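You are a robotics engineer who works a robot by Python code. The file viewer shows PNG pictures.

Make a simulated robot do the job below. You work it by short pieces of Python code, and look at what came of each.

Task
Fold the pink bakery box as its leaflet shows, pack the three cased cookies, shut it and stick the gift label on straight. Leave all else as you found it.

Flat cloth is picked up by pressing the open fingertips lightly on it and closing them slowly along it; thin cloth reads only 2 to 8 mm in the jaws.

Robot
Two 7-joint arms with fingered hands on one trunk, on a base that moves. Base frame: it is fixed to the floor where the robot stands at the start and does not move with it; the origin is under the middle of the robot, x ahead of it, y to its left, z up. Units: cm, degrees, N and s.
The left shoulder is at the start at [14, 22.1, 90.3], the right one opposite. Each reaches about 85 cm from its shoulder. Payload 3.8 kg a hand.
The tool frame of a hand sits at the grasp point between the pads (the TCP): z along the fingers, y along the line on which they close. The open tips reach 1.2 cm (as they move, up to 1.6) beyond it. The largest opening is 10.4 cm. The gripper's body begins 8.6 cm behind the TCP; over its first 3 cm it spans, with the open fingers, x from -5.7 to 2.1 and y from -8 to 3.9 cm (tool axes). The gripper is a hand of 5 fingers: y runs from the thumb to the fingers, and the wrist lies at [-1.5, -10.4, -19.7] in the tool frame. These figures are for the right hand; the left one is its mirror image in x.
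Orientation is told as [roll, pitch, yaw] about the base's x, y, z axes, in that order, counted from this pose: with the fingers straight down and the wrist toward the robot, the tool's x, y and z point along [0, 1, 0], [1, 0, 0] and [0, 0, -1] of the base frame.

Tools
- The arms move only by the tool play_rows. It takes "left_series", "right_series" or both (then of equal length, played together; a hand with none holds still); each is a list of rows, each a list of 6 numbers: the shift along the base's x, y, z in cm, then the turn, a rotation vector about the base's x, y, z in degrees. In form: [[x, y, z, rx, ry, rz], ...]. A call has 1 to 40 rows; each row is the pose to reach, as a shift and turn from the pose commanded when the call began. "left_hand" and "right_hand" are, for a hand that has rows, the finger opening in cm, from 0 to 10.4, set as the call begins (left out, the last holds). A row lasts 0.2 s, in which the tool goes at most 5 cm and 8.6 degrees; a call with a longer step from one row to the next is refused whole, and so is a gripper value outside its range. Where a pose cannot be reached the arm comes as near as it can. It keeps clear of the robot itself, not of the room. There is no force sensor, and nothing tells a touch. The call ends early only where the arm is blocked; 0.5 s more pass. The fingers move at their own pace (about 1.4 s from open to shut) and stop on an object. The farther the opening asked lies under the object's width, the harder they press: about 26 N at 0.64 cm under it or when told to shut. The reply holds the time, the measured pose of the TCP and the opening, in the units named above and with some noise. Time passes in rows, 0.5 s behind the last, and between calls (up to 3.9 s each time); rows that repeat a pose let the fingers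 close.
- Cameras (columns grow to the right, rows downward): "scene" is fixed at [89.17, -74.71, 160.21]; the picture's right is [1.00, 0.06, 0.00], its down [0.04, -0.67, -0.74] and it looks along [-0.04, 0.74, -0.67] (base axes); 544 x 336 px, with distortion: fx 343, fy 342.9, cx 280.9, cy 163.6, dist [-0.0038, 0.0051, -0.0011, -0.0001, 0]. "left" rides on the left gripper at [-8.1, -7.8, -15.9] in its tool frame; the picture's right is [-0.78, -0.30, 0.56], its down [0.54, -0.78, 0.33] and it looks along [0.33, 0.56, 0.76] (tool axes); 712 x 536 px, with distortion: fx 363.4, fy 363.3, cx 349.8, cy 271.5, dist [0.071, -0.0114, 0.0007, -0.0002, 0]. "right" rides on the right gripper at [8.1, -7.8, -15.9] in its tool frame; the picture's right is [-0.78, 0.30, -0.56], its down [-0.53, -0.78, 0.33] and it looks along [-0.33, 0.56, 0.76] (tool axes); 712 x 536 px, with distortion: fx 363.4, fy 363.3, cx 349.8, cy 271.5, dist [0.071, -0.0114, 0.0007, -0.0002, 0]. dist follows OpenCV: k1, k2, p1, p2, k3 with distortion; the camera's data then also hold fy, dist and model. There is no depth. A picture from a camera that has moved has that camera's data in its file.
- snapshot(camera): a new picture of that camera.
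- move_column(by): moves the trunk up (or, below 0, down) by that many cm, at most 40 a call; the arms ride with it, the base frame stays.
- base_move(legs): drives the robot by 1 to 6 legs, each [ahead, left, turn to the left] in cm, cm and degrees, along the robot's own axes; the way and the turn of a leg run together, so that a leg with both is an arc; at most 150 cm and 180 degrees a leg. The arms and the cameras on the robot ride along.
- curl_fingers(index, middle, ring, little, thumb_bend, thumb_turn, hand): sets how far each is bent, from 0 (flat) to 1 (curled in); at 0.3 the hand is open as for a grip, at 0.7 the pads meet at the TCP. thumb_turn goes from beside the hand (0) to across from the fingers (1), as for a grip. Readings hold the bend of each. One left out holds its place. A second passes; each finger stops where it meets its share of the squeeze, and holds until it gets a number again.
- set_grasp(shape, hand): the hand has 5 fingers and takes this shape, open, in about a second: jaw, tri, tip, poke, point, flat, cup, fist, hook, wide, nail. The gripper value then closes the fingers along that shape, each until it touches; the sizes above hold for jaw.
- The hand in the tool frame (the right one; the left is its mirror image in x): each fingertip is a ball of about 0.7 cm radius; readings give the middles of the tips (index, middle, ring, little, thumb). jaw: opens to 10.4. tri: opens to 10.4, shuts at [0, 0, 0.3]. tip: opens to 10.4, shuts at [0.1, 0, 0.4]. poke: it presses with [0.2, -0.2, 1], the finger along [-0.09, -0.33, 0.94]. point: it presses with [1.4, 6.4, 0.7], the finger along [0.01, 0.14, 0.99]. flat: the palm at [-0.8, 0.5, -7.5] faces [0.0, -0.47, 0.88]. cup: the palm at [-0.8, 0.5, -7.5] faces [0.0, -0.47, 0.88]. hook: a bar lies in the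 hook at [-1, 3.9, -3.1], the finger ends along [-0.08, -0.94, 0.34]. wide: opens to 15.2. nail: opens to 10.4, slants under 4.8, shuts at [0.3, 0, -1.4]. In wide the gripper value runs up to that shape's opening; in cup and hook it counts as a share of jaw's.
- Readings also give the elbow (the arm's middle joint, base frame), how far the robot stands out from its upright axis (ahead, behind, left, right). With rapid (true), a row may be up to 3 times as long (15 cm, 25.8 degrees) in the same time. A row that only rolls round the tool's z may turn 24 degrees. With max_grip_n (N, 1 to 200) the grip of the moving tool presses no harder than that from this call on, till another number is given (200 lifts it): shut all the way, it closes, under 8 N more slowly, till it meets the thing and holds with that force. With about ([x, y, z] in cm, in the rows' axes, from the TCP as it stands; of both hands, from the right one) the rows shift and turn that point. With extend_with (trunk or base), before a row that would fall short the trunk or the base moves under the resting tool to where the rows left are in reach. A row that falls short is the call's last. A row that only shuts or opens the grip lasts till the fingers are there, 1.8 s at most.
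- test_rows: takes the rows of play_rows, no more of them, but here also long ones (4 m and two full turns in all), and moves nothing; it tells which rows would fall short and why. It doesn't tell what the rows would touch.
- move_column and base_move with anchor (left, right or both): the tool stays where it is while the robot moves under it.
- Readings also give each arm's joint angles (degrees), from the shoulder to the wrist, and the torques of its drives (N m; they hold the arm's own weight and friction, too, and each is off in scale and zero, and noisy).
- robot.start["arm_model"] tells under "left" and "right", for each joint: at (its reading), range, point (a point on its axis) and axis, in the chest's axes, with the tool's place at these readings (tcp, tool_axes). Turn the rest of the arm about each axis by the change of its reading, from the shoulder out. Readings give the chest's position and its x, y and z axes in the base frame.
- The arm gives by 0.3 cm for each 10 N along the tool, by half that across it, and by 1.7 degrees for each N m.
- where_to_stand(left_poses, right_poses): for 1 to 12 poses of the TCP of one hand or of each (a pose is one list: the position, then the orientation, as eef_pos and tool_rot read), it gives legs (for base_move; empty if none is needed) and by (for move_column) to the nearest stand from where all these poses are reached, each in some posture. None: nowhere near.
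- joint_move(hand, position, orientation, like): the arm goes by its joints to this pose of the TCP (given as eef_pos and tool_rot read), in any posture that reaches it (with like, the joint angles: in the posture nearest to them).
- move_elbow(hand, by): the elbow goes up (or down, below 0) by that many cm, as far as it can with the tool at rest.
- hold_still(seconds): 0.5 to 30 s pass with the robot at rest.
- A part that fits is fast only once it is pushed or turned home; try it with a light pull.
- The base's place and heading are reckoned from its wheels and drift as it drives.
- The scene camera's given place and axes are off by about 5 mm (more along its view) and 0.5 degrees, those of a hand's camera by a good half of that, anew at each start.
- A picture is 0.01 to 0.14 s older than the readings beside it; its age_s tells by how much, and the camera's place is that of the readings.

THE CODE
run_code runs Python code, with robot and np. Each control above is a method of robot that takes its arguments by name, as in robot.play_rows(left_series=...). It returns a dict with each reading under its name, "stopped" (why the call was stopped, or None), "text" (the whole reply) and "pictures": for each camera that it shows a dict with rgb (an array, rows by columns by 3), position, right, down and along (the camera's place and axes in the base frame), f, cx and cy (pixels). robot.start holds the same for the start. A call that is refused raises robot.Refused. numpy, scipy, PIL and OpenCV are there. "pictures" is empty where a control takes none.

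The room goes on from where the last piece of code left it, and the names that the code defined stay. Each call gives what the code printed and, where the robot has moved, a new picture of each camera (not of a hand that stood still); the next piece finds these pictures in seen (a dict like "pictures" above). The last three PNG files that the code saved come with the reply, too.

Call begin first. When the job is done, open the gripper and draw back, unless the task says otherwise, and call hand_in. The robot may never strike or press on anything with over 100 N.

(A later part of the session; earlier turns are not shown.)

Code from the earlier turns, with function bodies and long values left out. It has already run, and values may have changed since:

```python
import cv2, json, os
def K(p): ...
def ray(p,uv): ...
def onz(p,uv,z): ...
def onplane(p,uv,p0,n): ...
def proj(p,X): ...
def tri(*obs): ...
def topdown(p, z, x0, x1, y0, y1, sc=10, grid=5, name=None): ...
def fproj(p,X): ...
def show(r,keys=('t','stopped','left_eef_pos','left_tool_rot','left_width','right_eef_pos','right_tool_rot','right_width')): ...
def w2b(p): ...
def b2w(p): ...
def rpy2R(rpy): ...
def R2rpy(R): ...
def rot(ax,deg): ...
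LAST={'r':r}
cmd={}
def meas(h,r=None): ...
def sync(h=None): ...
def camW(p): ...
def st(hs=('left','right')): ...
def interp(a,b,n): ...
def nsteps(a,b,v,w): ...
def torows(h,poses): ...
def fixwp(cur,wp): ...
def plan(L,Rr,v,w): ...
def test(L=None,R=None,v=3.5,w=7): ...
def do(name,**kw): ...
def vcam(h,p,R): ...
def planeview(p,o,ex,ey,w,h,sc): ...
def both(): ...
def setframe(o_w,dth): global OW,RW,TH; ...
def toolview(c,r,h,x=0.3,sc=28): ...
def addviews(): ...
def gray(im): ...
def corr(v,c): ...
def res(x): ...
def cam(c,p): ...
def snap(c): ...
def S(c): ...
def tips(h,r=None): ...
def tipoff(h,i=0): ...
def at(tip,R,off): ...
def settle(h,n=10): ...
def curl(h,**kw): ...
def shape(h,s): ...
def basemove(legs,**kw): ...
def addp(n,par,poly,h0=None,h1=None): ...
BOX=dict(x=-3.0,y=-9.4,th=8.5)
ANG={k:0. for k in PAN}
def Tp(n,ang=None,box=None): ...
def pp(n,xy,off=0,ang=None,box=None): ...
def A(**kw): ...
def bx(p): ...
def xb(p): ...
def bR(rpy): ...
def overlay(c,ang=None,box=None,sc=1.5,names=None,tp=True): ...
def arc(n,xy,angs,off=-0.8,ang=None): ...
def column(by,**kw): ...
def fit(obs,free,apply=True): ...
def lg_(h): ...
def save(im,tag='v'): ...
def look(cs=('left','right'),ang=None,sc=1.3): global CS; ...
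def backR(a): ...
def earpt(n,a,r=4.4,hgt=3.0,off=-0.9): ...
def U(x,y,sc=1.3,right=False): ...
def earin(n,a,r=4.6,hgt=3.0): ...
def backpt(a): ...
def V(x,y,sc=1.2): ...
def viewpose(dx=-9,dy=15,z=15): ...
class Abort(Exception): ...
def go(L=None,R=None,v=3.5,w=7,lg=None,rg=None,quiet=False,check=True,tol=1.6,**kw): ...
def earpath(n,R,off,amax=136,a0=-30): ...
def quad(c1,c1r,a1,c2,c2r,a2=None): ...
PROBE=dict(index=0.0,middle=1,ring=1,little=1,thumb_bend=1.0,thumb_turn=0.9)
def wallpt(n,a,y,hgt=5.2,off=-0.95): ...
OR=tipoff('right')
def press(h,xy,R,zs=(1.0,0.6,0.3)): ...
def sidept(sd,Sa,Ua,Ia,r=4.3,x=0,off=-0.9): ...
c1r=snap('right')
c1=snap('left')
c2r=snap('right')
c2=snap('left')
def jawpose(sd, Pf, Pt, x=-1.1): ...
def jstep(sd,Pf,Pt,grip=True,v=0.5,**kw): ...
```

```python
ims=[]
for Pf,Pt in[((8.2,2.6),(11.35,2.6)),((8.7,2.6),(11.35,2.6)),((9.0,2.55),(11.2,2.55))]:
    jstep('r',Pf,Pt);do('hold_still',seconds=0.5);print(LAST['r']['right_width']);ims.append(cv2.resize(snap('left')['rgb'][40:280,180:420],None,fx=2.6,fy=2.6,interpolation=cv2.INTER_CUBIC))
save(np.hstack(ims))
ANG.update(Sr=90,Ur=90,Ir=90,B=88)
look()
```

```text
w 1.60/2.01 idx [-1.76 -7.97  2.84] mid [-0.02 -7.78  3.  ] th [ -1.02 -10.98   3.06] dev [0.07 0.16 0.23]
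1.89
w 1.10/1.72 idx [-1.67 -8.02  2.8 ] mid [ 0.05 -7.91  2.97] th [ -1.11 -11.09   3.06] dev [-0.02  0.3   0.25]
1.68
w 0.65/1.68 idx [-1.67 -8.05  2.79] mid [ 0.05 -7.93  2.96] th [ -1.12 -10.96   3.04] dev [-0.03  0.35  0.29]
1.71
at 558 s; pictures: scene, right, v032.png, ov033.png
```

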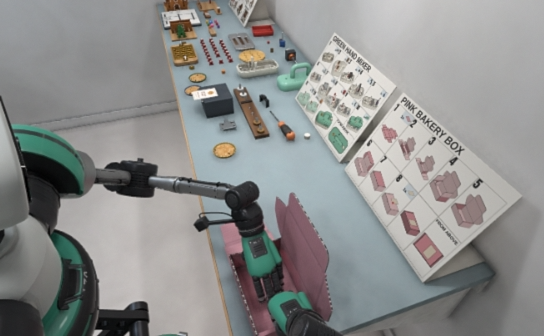

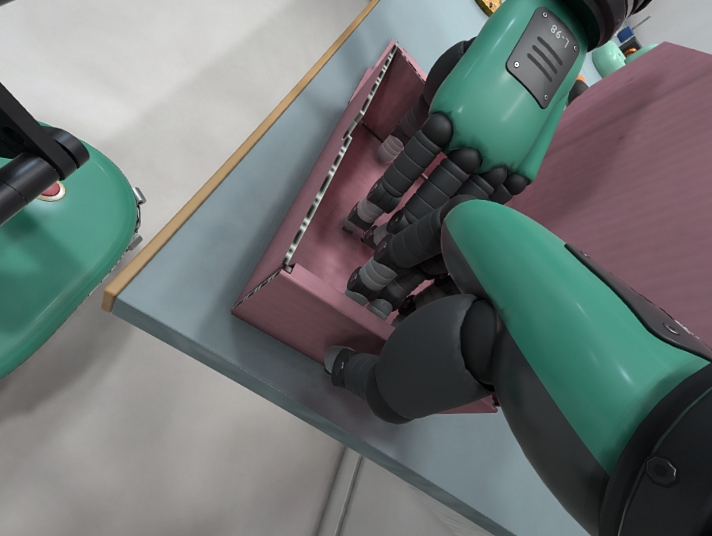

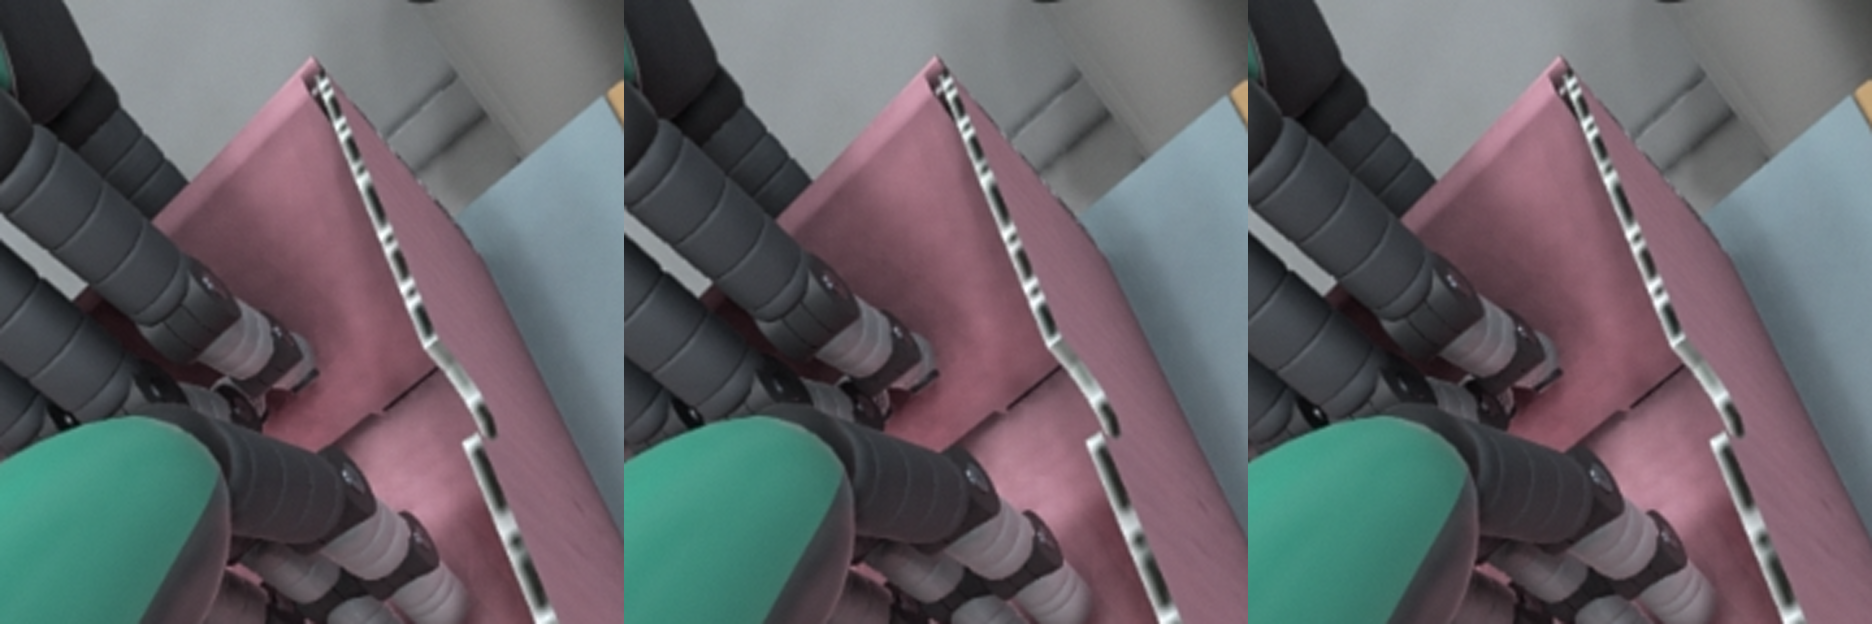

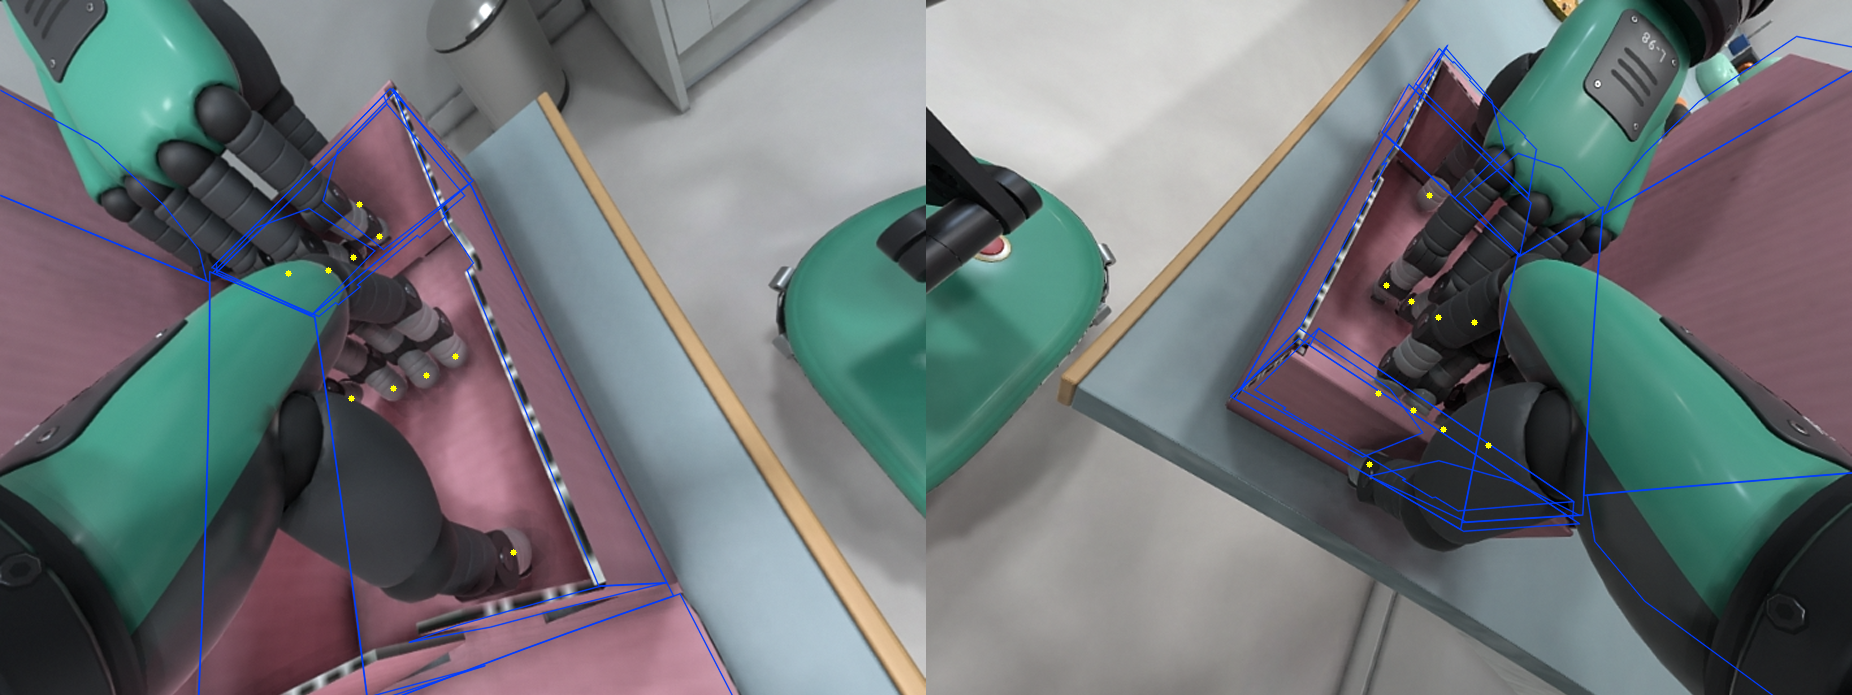

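```python
ims=[]
def zoomL(): return cv2.resize(snap('left')['rgb'][40:280,180:420],None,fx=2.6,fy=2.6,interpolation=cv2.INTER_CUBIC)
for Pf,Pt in[((8.9,2.95),(11.1,2.85)),((8.9,3.15),(11.1,2.75)),((8.9,3.3),(11.1,2.7))]:
    jstep('r',Pf,Pt,grip=False,v=0.2);do('hold_still',seconds=0.7);print(LAST['r']['right_width'],LAST['r']['left_joint torques']);ims.append(zoomL())
    if LAST['r']['right_width']<1.15: break
save(np.hstack(ims));snap('scene');
```

```text
w 0.65/1.65 idx [-1.48 -8.44  3.09] mid [ 0.11 -8.39  3.  ] th [ -0.97 -11.28   3.08] dev [ 0.14 -0.03  0.02]
1.56 [5.75, 4.08, 0.58, 0.15, -0.69, -0.47, -0.17]
w 0.69/1.11 idx [-1.66 -9.05  3.19] mid [ 0.08 -8.97  3.29] th [ -1.11 -10.95   2.95] dev [ 0.02 -0.13 -0.01]
1.08 [5.73, 3.65, 0.46, -0.11, -0.76, -0.37, -0.22]
at 561 s; pictures: scene, right, v034.png
```

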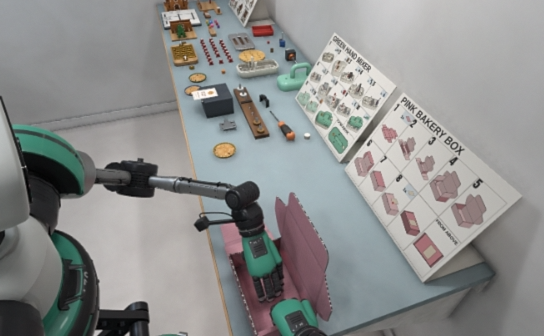

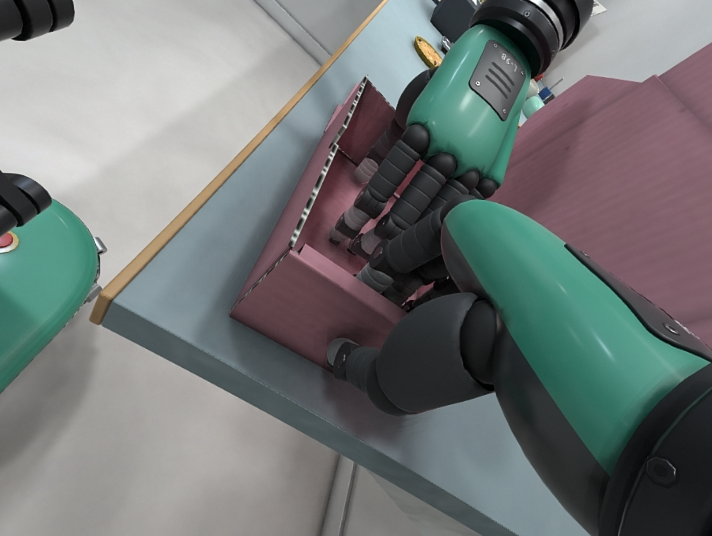

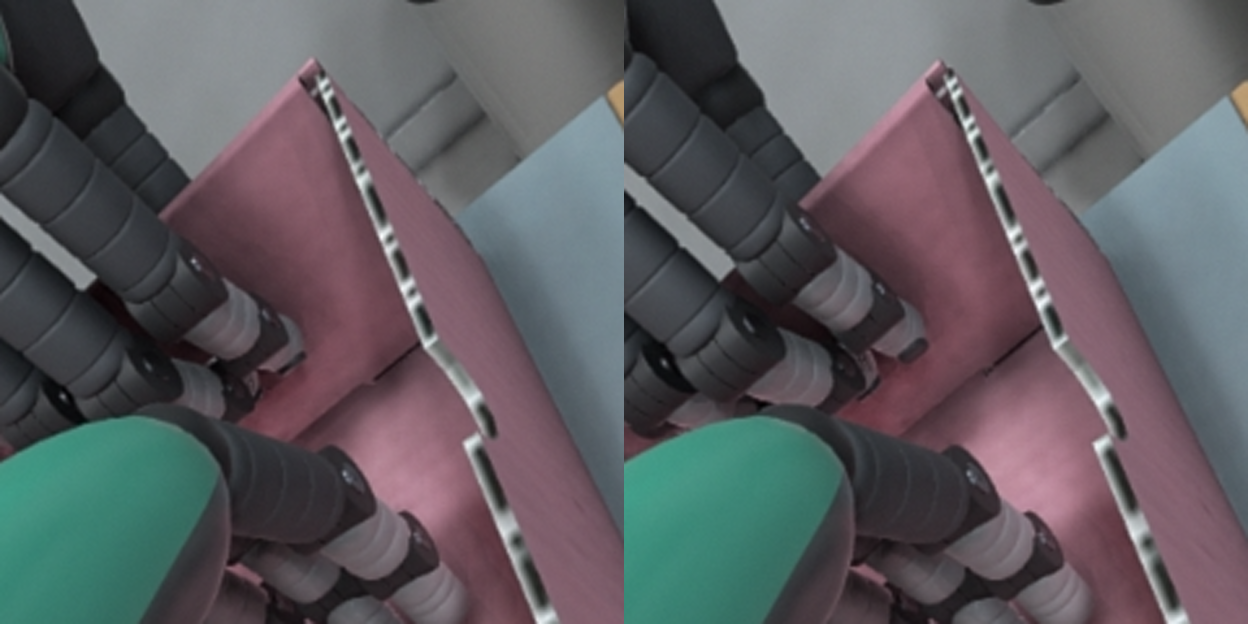

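```python
ims=[]
for Pf,Pt in[((8.9,2.9),(11.1,2.8)),((8.9,2.65),(11.1,2.8))]:
    jstep('r',Pf,Pt,grip=False,v=0.2);do('hold_still',seconds=0.5);print(LAST['r']['right_width'])
ims.append(zoomL())
go(R=[None],rg=2.2,quiet=True);do('hold_still',seconds=1);ims.append(zoomL())
go(R=[None],rg=5,quiet=True);do('hold_still',seconds=1)
go(R=[cmd['right'][0]+[0,0,7.5]],v=1.5);ims.append(zoomL())
save(np.hstack(ims));look()
```

```text
w 0.65/1.08 idx [-1.6  -9.06  3.02] mid [-0.09 -8.98  3.11] th [ -1.   -11.12   3.15] dev [ 0.01 -0.12  0.11]
1.08
w 0.66/1.08 idx [-1.57 -9.02  2.78] mid [-0.03 -8.87  2.94] th [ -0.94 -10.94   3.13] dev [0.07 0.03 0.1 ]
1.07
right p [ -4.12 -21.11  93.13] rpy [-0.3  4.  93.3] w 4.84 | dev [ 0.04 -0.07  0.2 ] [-0.1 -0.3 -0.1] q [ 61  48 -51 111  91 -81 -38]
t 570.3 stopped None
at 570 s; pictures: scene, right, v035.png, ov036.png
```

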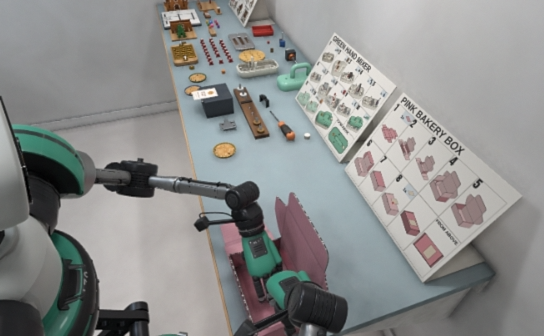

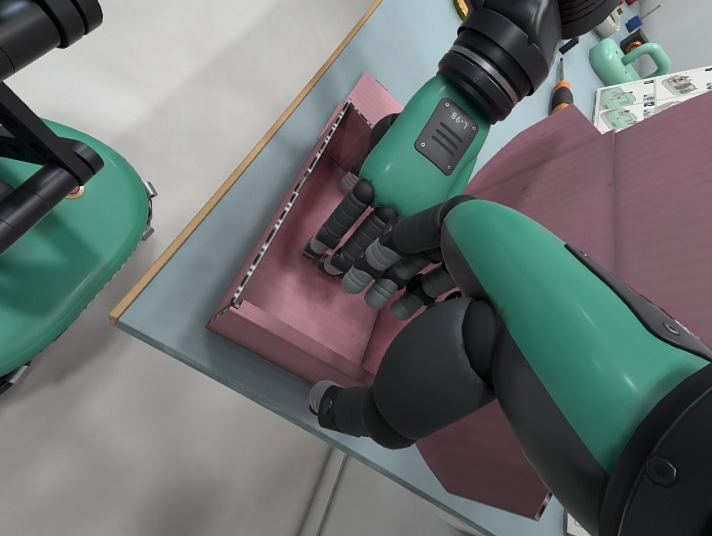

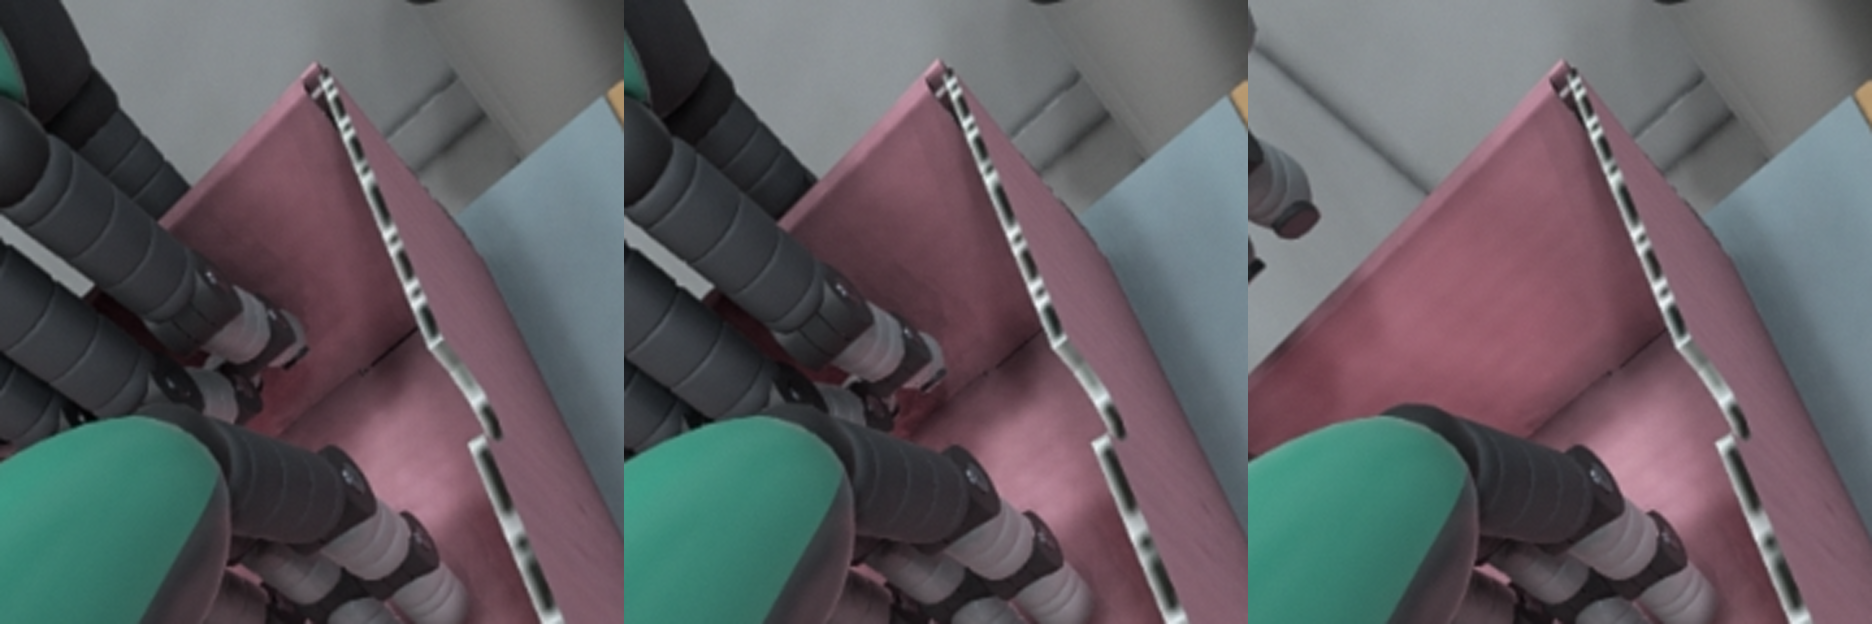

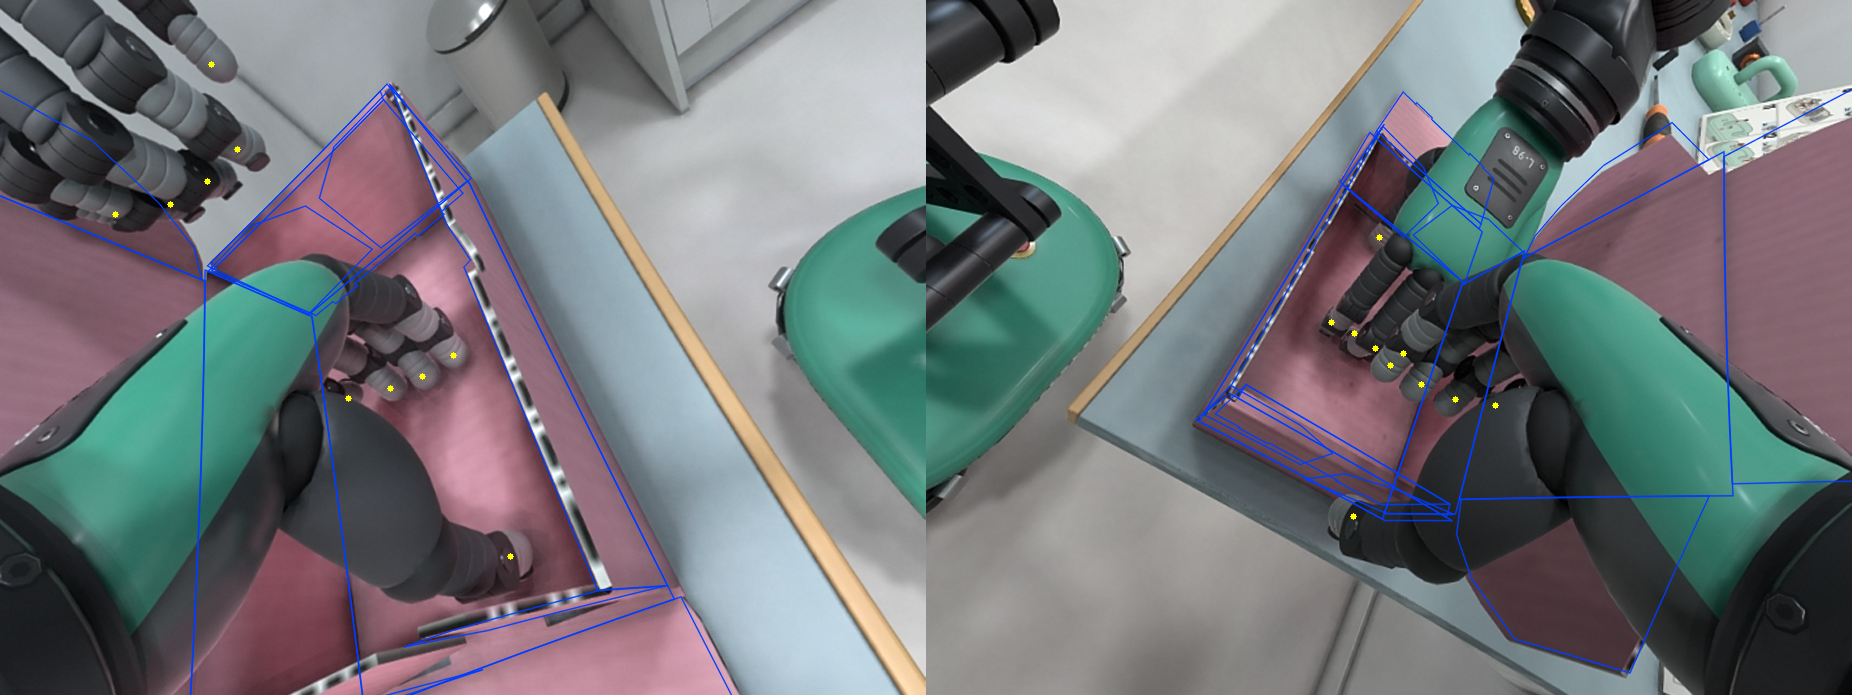

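```python
RgR=bR([0,0,90])
go(R=[(bx([-1.2,-10,9]),RgR),(bx([-1.2,-9.95,3.8]),RgR)],v=1.2,quiet=True)
go(R=[None],rg=0.3,max_grip_n=15,quiet=True);do('hold_still',seconds=0.7);st(('right',))
go(L=[cmd['left'][0]+[0,0,1.5]],v=0.7,quiet=True)
go(L=[bx([-2.3,3.3,10.5]),bx([-3.5,14,15]),bx([-4.5,27,16])],v=2.5)
def carry(h,newbox,lift=0.4,v=0.8):
    p,R=cmd[h];pb=xb(p);Rb_=rot('z',-BOX['th'])@R
    BOX.update(newbox);p2=bx(pb);R2=rot('z',BOX['th'])@Rb_
    u=np.array([0,0,lift])
    return go(v=v,w=2,**{'L' if h=='left' else 'R':[p+u,(p2+u,R2),p2]})
carry('right',dict(x=-5.1,y=-4,th=18))
look()
```

```text
right p [ -4.4  -21.03  86.05] rpy [-0.5  0.  93.8] w 0.59 | dev [-0.14  0.08 -0.08] [ 0.  -0.5  0.4] q [ 52  50 -53 109  90 -71 -46]
t 575.4 stopped None
left p [-9.86 15.6  98.19] rpy [  0.2  -0.1 -84.9] w 6.87 | dev [-0.12  0.02 -0.14] [-0.1 -0.2 -0.3] q [ 28  62  -4 115 104 -96 -52]
t 580.1 stopped None
right p [ -3.25 -13.87  86.12] rpy [ -0.1  -0.1 107.8] w 0.39 | dev [-0.08 -0.04 -0.01] [ 0.1 -0.1 -0.2] q [ 59  34 -58  97  90 -79 -54]
t 583.8 stopped None
at 584 s; pictures: scene, right, left, ov037.png
```

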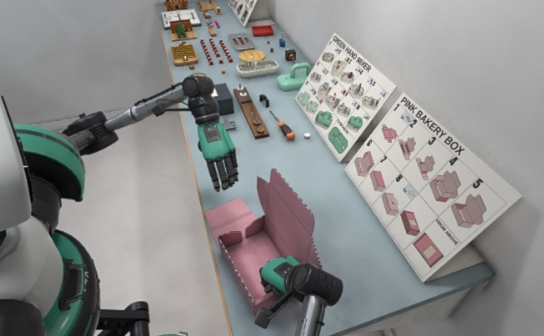

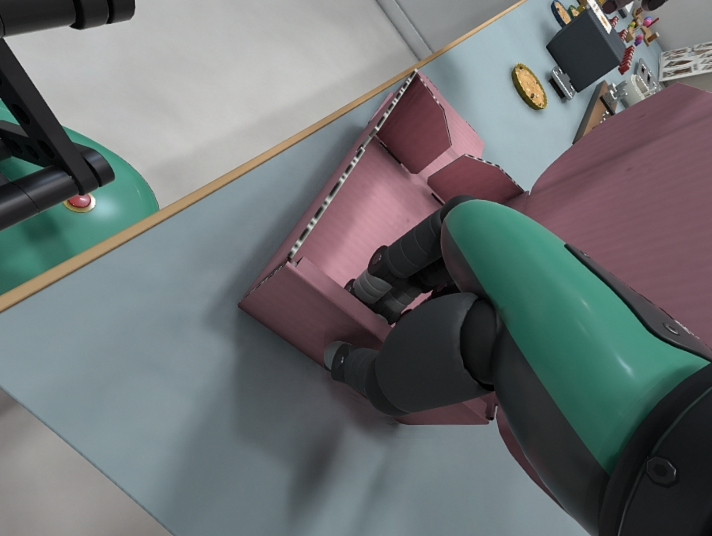

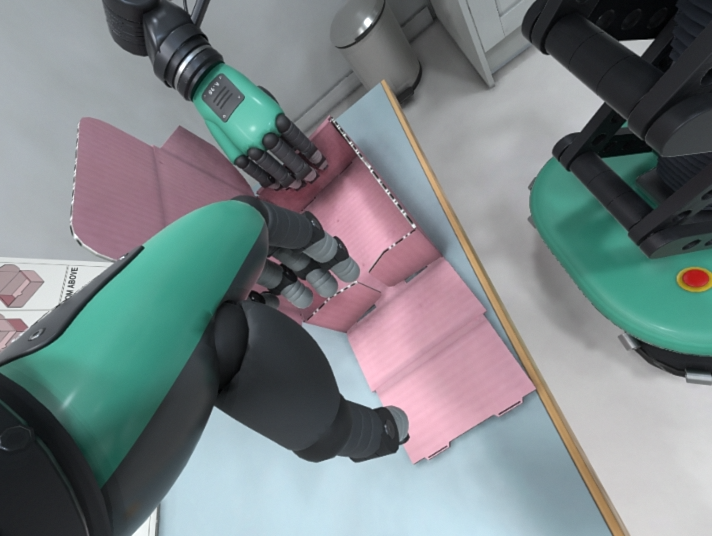

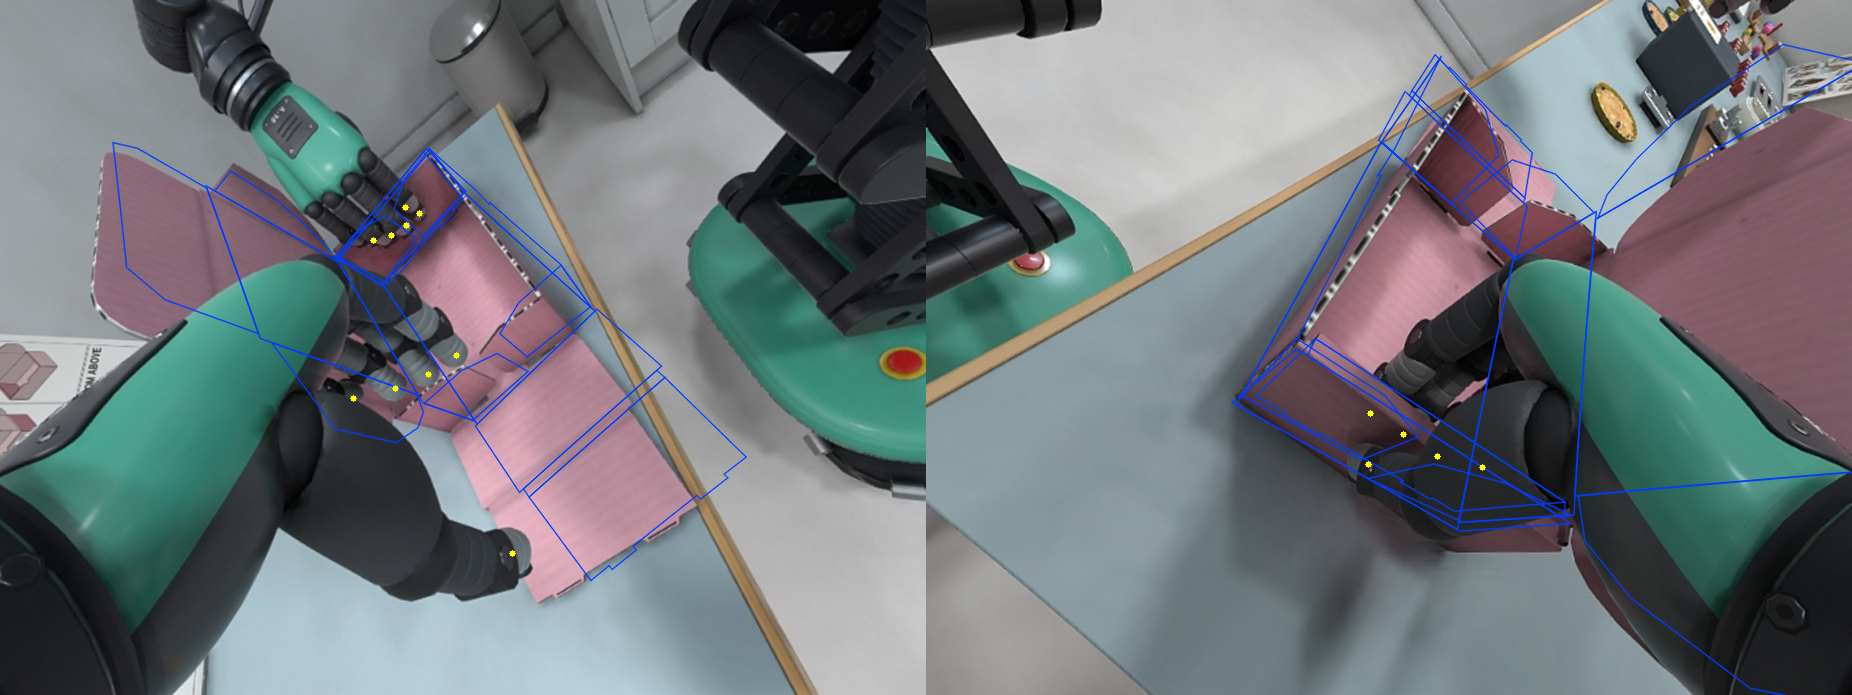

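```python
go(R=[None],rg=4,max_grip_n=200,quiet=True);do('hold_still',seconds=0.7)
go(R=[cmd['right'][0]+[0,0,7],cmd['right'][0]+[-2,-5,11]],v=1.5)
look()
```

```text
right p [ -5.27 -18.89  97.07] rpy [ -0.1  -0.  107.9] w 3.75 | dev [-0.1  -0.06 -0.06] [ 0.  -0.1 -0.1] q [ 65  43 -49 107 100 -88 -48]
t 588.6 stopped None
at 589 s; pictures: scene, right, ov038.png
```

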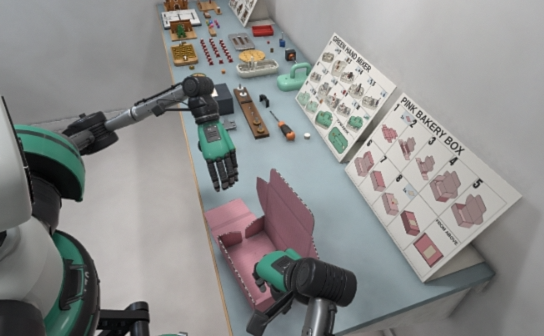

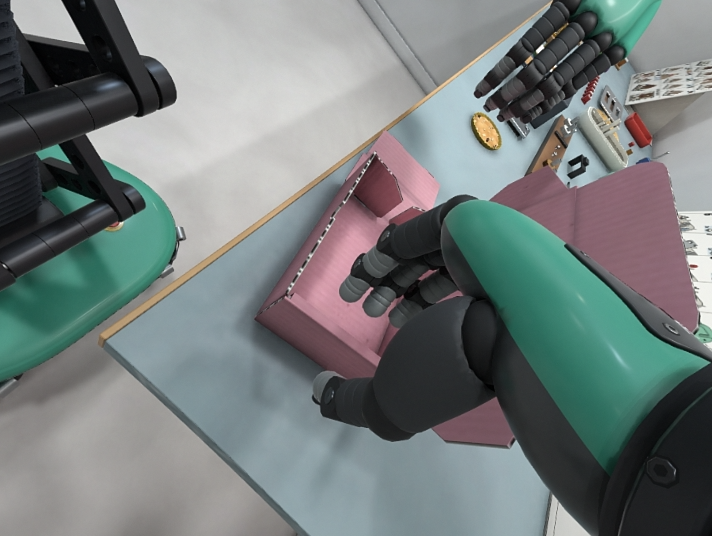

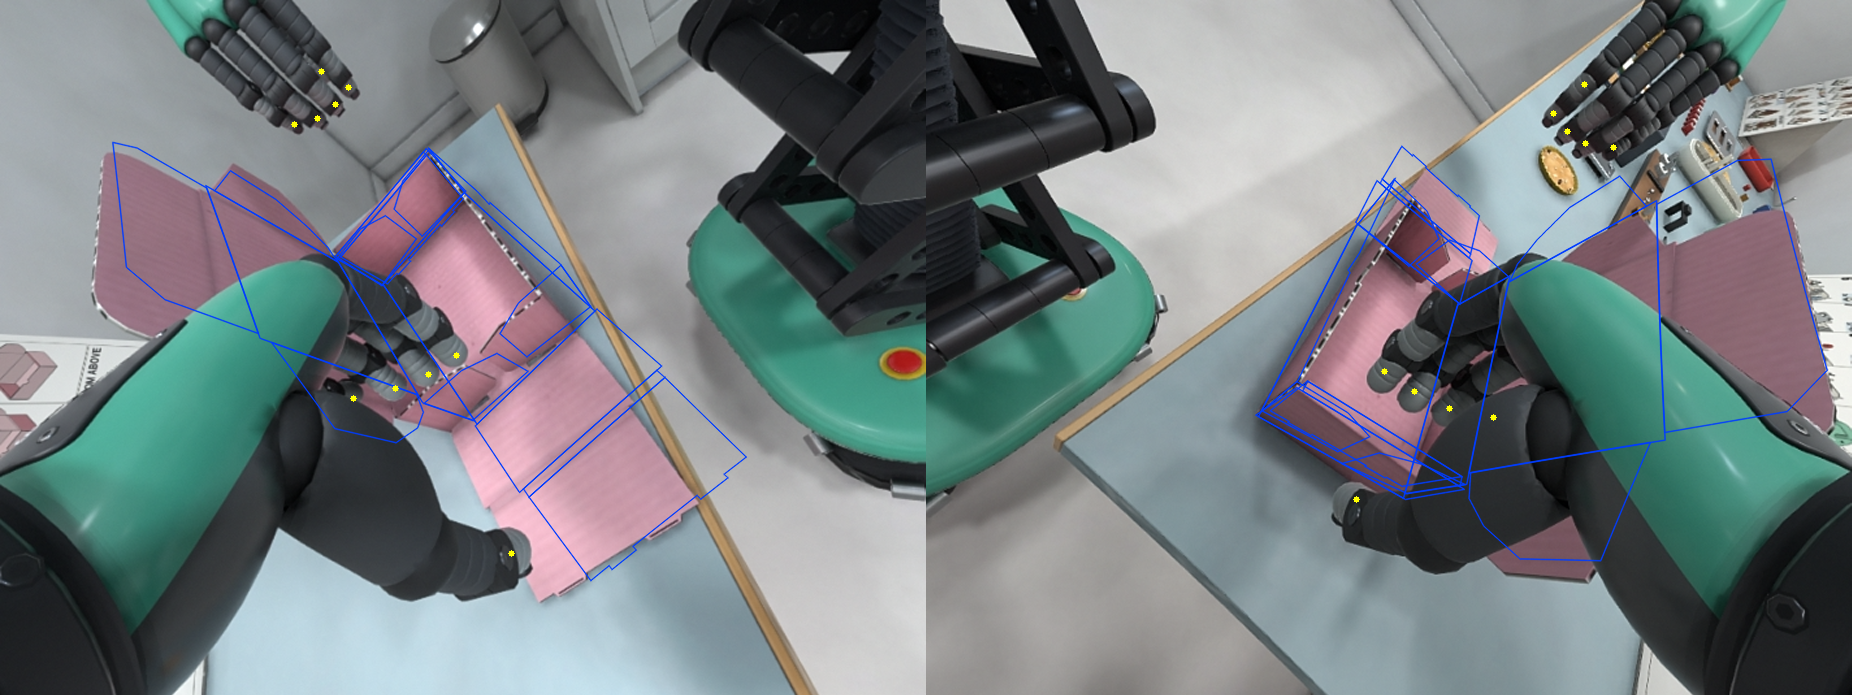

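```python
cl,cr=CS['left'],CS['right']
fit([(cl,'Il',(-5.8,23.7),(536,391)),(cl,'Il',(5.8,23.7),(413,463)),(cl,'Sl',(6.5,16.7),(371,391)),(cl,'Sl',(-6.5,16.7),(486,311)),(cl,'F',(-12.85,9.9),(415,228)),(cl,'F',(-12.85,-9.9),(330,119)),
     (cr,'Il',(-5.8,23.7),(385,131)),(cr,'F',(-12.85,9.9),(376,155)),(cr,'F',(-12.85,-9.9),(288,296)),(cr,'base',(-6.4,-10.3),(257,318))],['x','y','th','F'])
curl('left',**PROBE);OL=tipoff('left')
Rk=bR([0,2,-92])
go(L=[at(bx([2,21,9]),Rk,OL),at(bx([9.5,17.5,4]),Rk,OL),at(bx([8.5,8.3,2.5]),Rk,OL)],v=2)
go(L=[at(bx([4.7,8.3,2.5]),Rk,OL)],v=0.4)
go(L=[at(bx([6.5,8.5,2.5]),Rk,OL),at(bx([6.8,18.5,4]),Rk,OL),at(bx([0,20,12]),Rk,OL),(bx([-5,26,15]),bR([0,0,-85]))],v=1.5)
look()
```

```text
{'x': -3.8, 'y': -3.8, 'th': 12.1, 'F': 86.9} res [-2. -4. -0. -1. -0. -1. -3. -3. -3. -2. -1. -1.  2. -2.  3. -5.  4. -7.  3. -2.]
left [0.0, 1.0, 1.0, 1.0, 1.0, 0.89] [[-1.15, 9.61, -2.5], [0.95, -0.72, -5.8], [2.5, -0.85, -6.28], [3.64, -1.13, -6.67], [-1.51, 3.64, -3.44]]
left p [ 2.25 15.79 82.62] rpy [  0.2   2.  -80.1] w 4.59 | dev [ 0.01 -0.04 -0.05] [ 0.  -0.2 -0.2] q [ 40  42 -23  83  81 -88 -68]
t 600.9 stopped None
left p [-1.58 14.9  82.56] rpy [  0.4   1.9 -80.1] w 4.61 | dev [-0.1  -0.13 -0.11] [-0.  -0.4 -0.2] q [ 31  46 -20  94  83 -86 -64]
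t 603.2 stopped None
left p [-14.08  20.69  97.32] rpy [  0.3   0.  -73.2] w 4.61 | dev [ 0.02  0.12 -0.01] [ 0.1 -0.3 -0.3] q [ -2  60  28 122 102 -97 -49]
t 608.5 stopped None
at 609 s; pictures: scene, left, ov039.png
```

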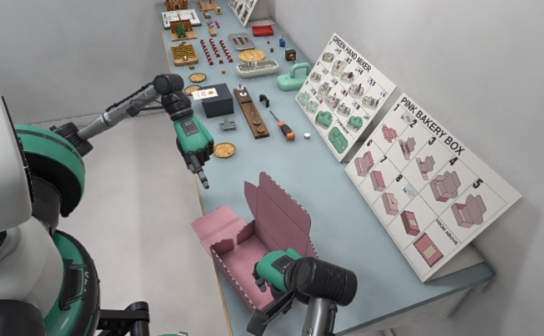

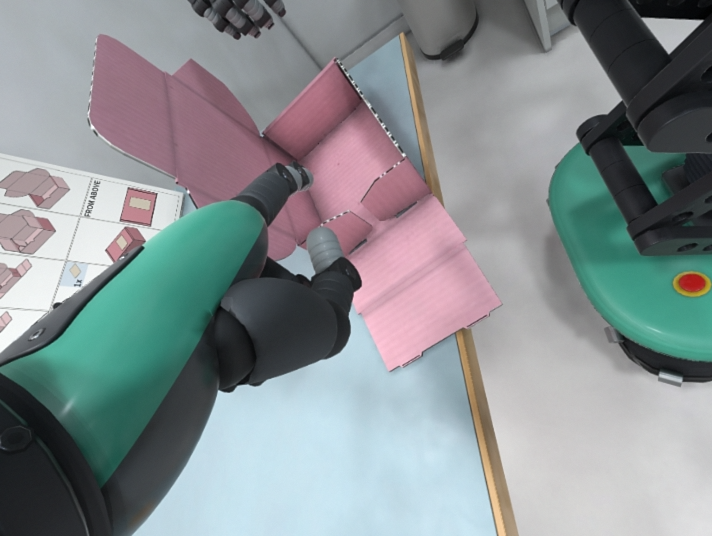

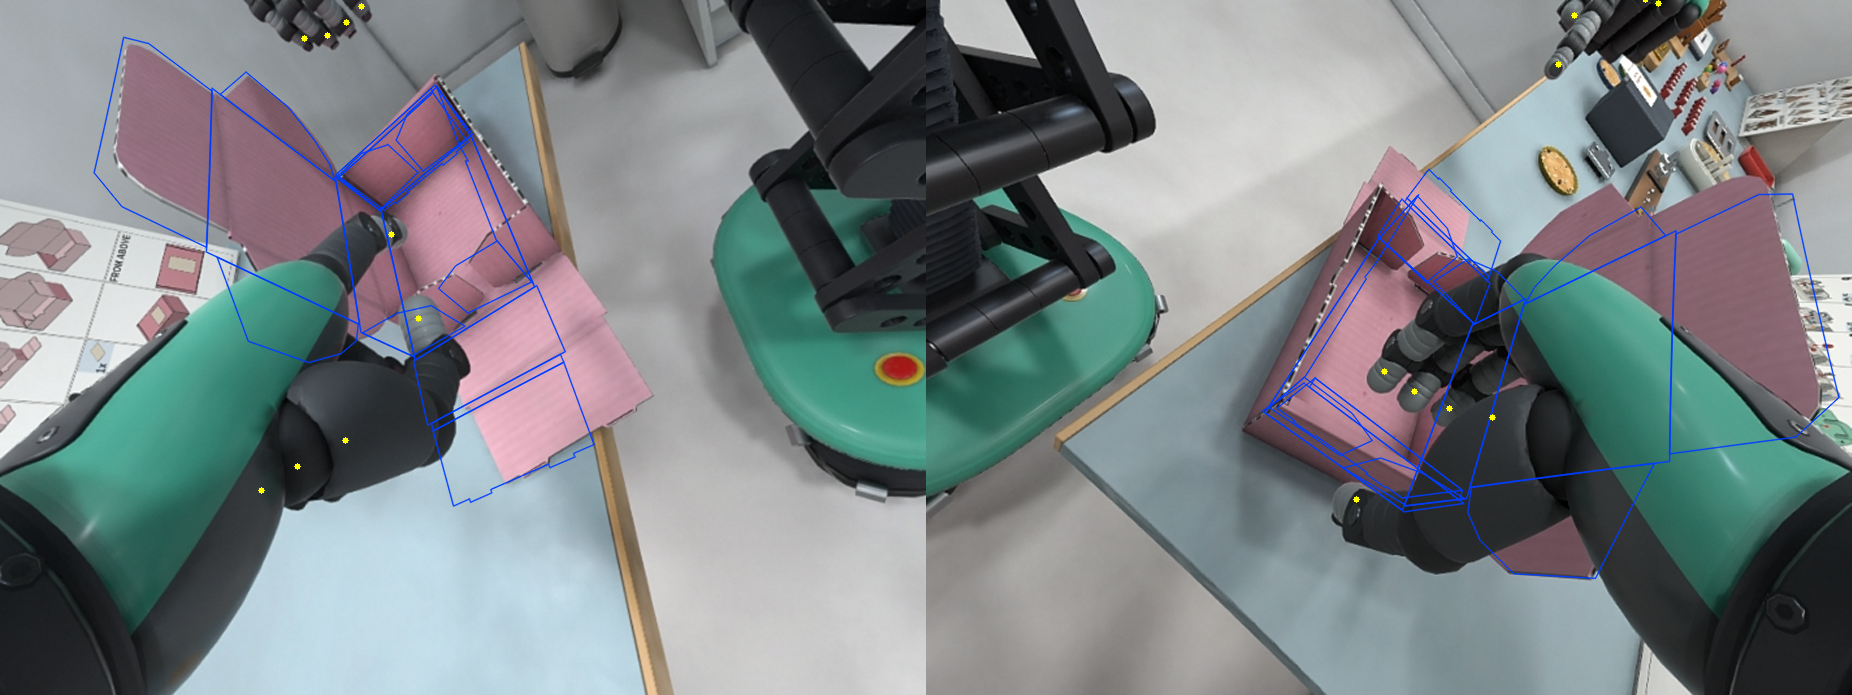

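```python
cl,cr=S('left'),CS['right']
fit([(cl,'Il',(-5.8,23.7),(501,305)),(cl,'Il',(5.8,23.7),(389,371)),(cl,'Sl',(-6.5,16.7),(466,240)),(cl,'F',(-12.85,9.9),(406,157)),(cl,'F',(-12.85,-9.9),(336,60)),
     (cr,'Il',(-5.8,23.7),U(1391,147,right=True)),(cr,'F',(-12.85,9.9),U(1381,185,right=True)),(cr,'base',(-6.4,-10.3),U(1243,430,right=True))],['x','y','th','F'])
go(R=[(np.array([-9,-30,99]),rpy2R([0,0,80]))],L=[np.array([-9,18,99])],v=2.5)
basemove([[-2,-2,0],[0,0,14]])
st()
go(R=[(bx([-4,-17,15]),bR([0,0,85]))],L=[(bx([-4,26,15]),bR([0,0,-85]))],v=2.5)
look()
```

```text
{'x': -5.3, 'y': -4.7, 'th': 19.1, 'F': 87.0} res [-1. -2. -1. -1. -2. -3. -3. -2. -1. -3.  1. -3.  4. -5.  4. -4.]
left p [-9.14 18.09 98.71] rpy [ -0.   -0.1 -73.1] w 4.61 | dev [-0.14  0.09 -0.29] [-0.1 -0.  -0.2] q [ 20  71   2 115 107 -86 -46]
right p [ -9.05 -29.97  99.03] rpy [-0.4 -0.2 80.3] w 3.75 | dev [-0.05  0.03  0.03] [ 0.1 -0.4  0.3] q [ 52  78 -37 128 108 -70 -34]
t 610.0 stopped None
[44.17, -56.8, 38.5] [-49.63 -14.79   0.  ] [46.5, 36.7, 57.1, 57.6]
left p [-19.6   24.44  98.84] rpy [  0.    0.  -58.7] w 4.61 | dev [0. 0. 0.] [0. 0. 0.] q [ 20  71   2 115 107 -86 -46]
right p [ -7.84 -21.97  99.1 ] rpy [-0.4 -0.1 94.4] w 3.75 | dev [0. 0. 0.] [0. 0. 0.] q [ 53  78 -37 127 108 -70 -34]
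t 612.6 stopped None
left p [-17.54  18.57  97.33] rpy [  0.    0.3 -65.9] w 4.61 | dev [ 0.09  0.06 -0.  ] [ 0.3  0.1 -0. ] q [ 34  62 -14 118 101 -88 -44]
right p [ -3.6  -22.06  97.25] rpy [  0.   -0.2 104.2] w 3.75 | dev [-0.06  0.06 -0.08] [0.2 0.  0.1] q [ 55  67 -39 114 108 -80 -47]
t 613.7 stopped None
at 614 s; pictures: scene, right, left, ov040.png
```

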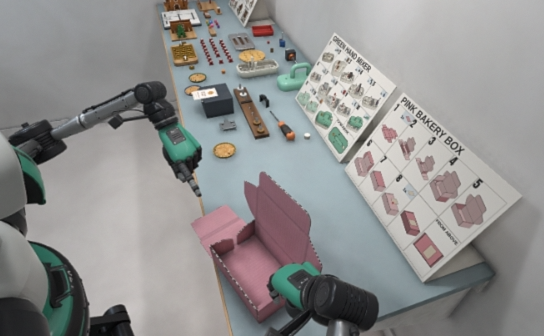

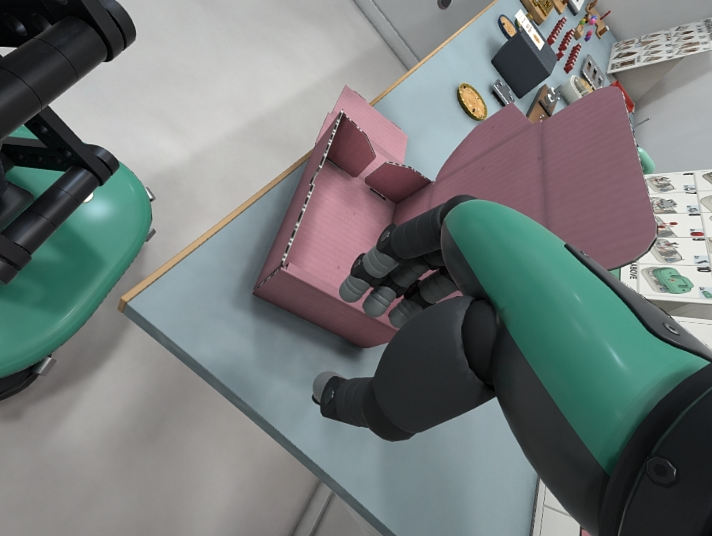

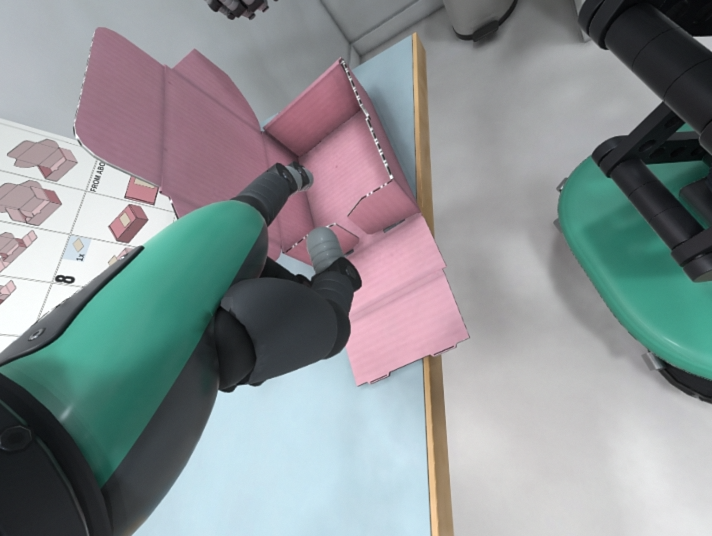

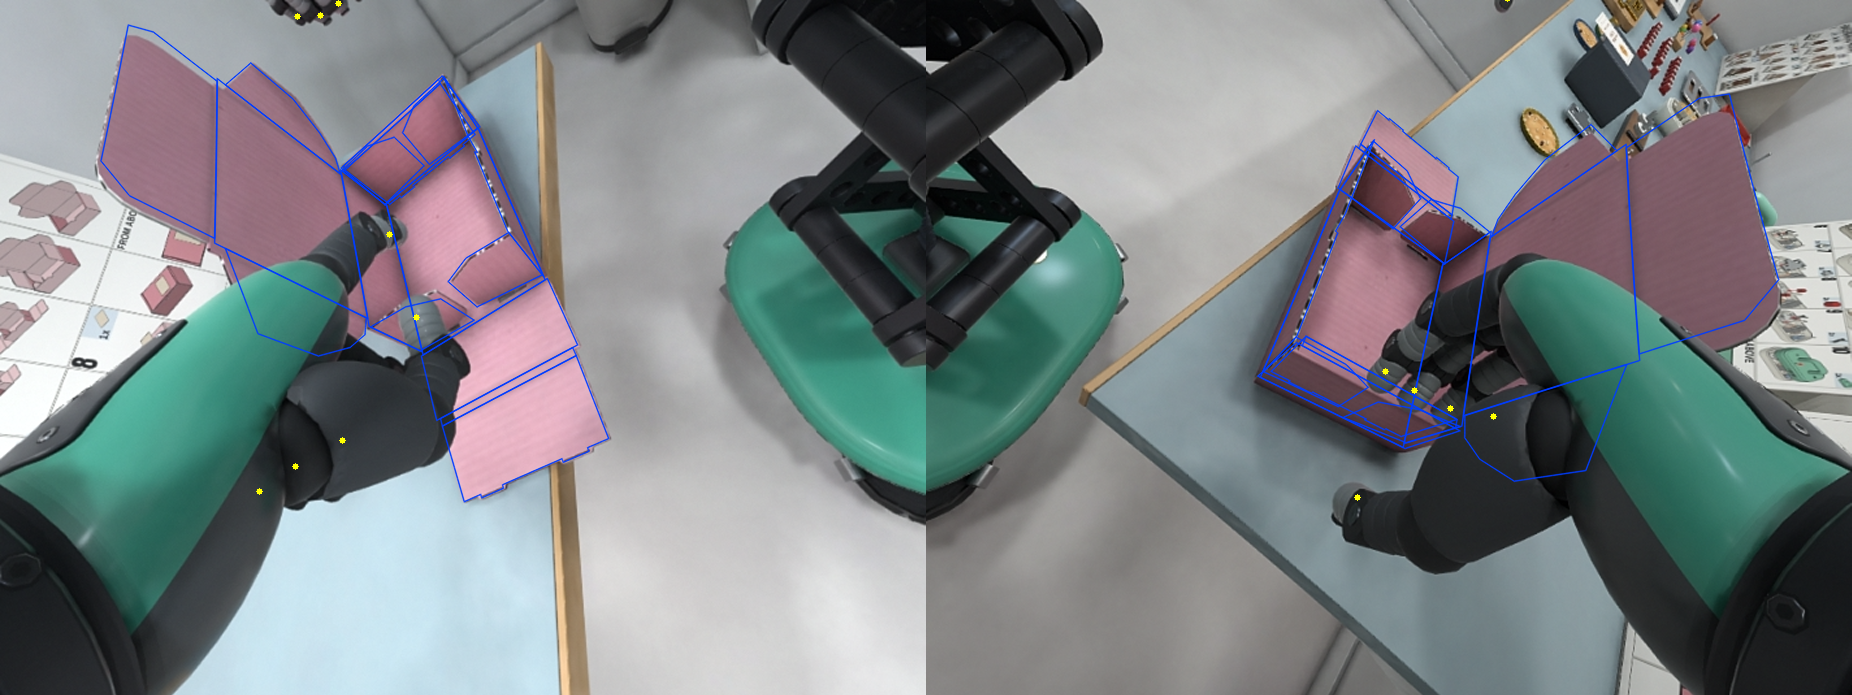

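```python
RhR=bR([0,0,88])
go(R=[(bx([-2.0,-3.2,12]),RhR)],rg=7.0,v=2.5,quiet=True);go(R=[bx([-2.0,-3.2,2])],v=2)
press('right',(-2.0,-3.2),RhR)
Rd=bR([0,0,-55])
go(L=[at(bx([-3,17,15]),Rd,OL),at(bx([2,13,14.5]),Rd,OL)],v=2.5)
go(L=[at(bx([10.8,12.6,13.4]),Rd,OL)],v=0.6,quiet=True)
c1r=snap('right');c1=snap('left')
go(L=[at(bx([3,13.5,14.5]),Rd,OL)],v=0.6,quiet=True)
c2r=snap('right');c2=snap('left');ANG.update(B=87,L=-7,Dl=-10)
quad(c1,c1r,A(L=-25,Dl=-25),c2,c2r)
```

```text
right p [-6.23 -8.49 84.17] rpy [ -0.3   0.  107.2] w 7.25 | dev [-0.06 -0.07 -0.16] [ 0.1 -0.3  0.1] q [ 52  44 -56 106  84 -69 -42]
t 616.9 stopped None
press [-0.15  0.16  0.82] [-2.51  1.02  0.73 -0.97  0.95  0.83  0.87  1.01  1.22 -2.22 -7.15  0.82] [6.11, 2.95, 1.27, -0.01, -0.94, -0.18, -0.25]
left p [-14.92  14.72  94.27] rpy [  0.   0. -36.] w 4.61 | dev [-0.1  -0.04 -0.06] [ 0.   0.  -0.1] q [ 31  64 -20 128  78 -72  -7]
t 622.3 stopped None
at 629 s; pictures: scene, right, left, v041.png
```

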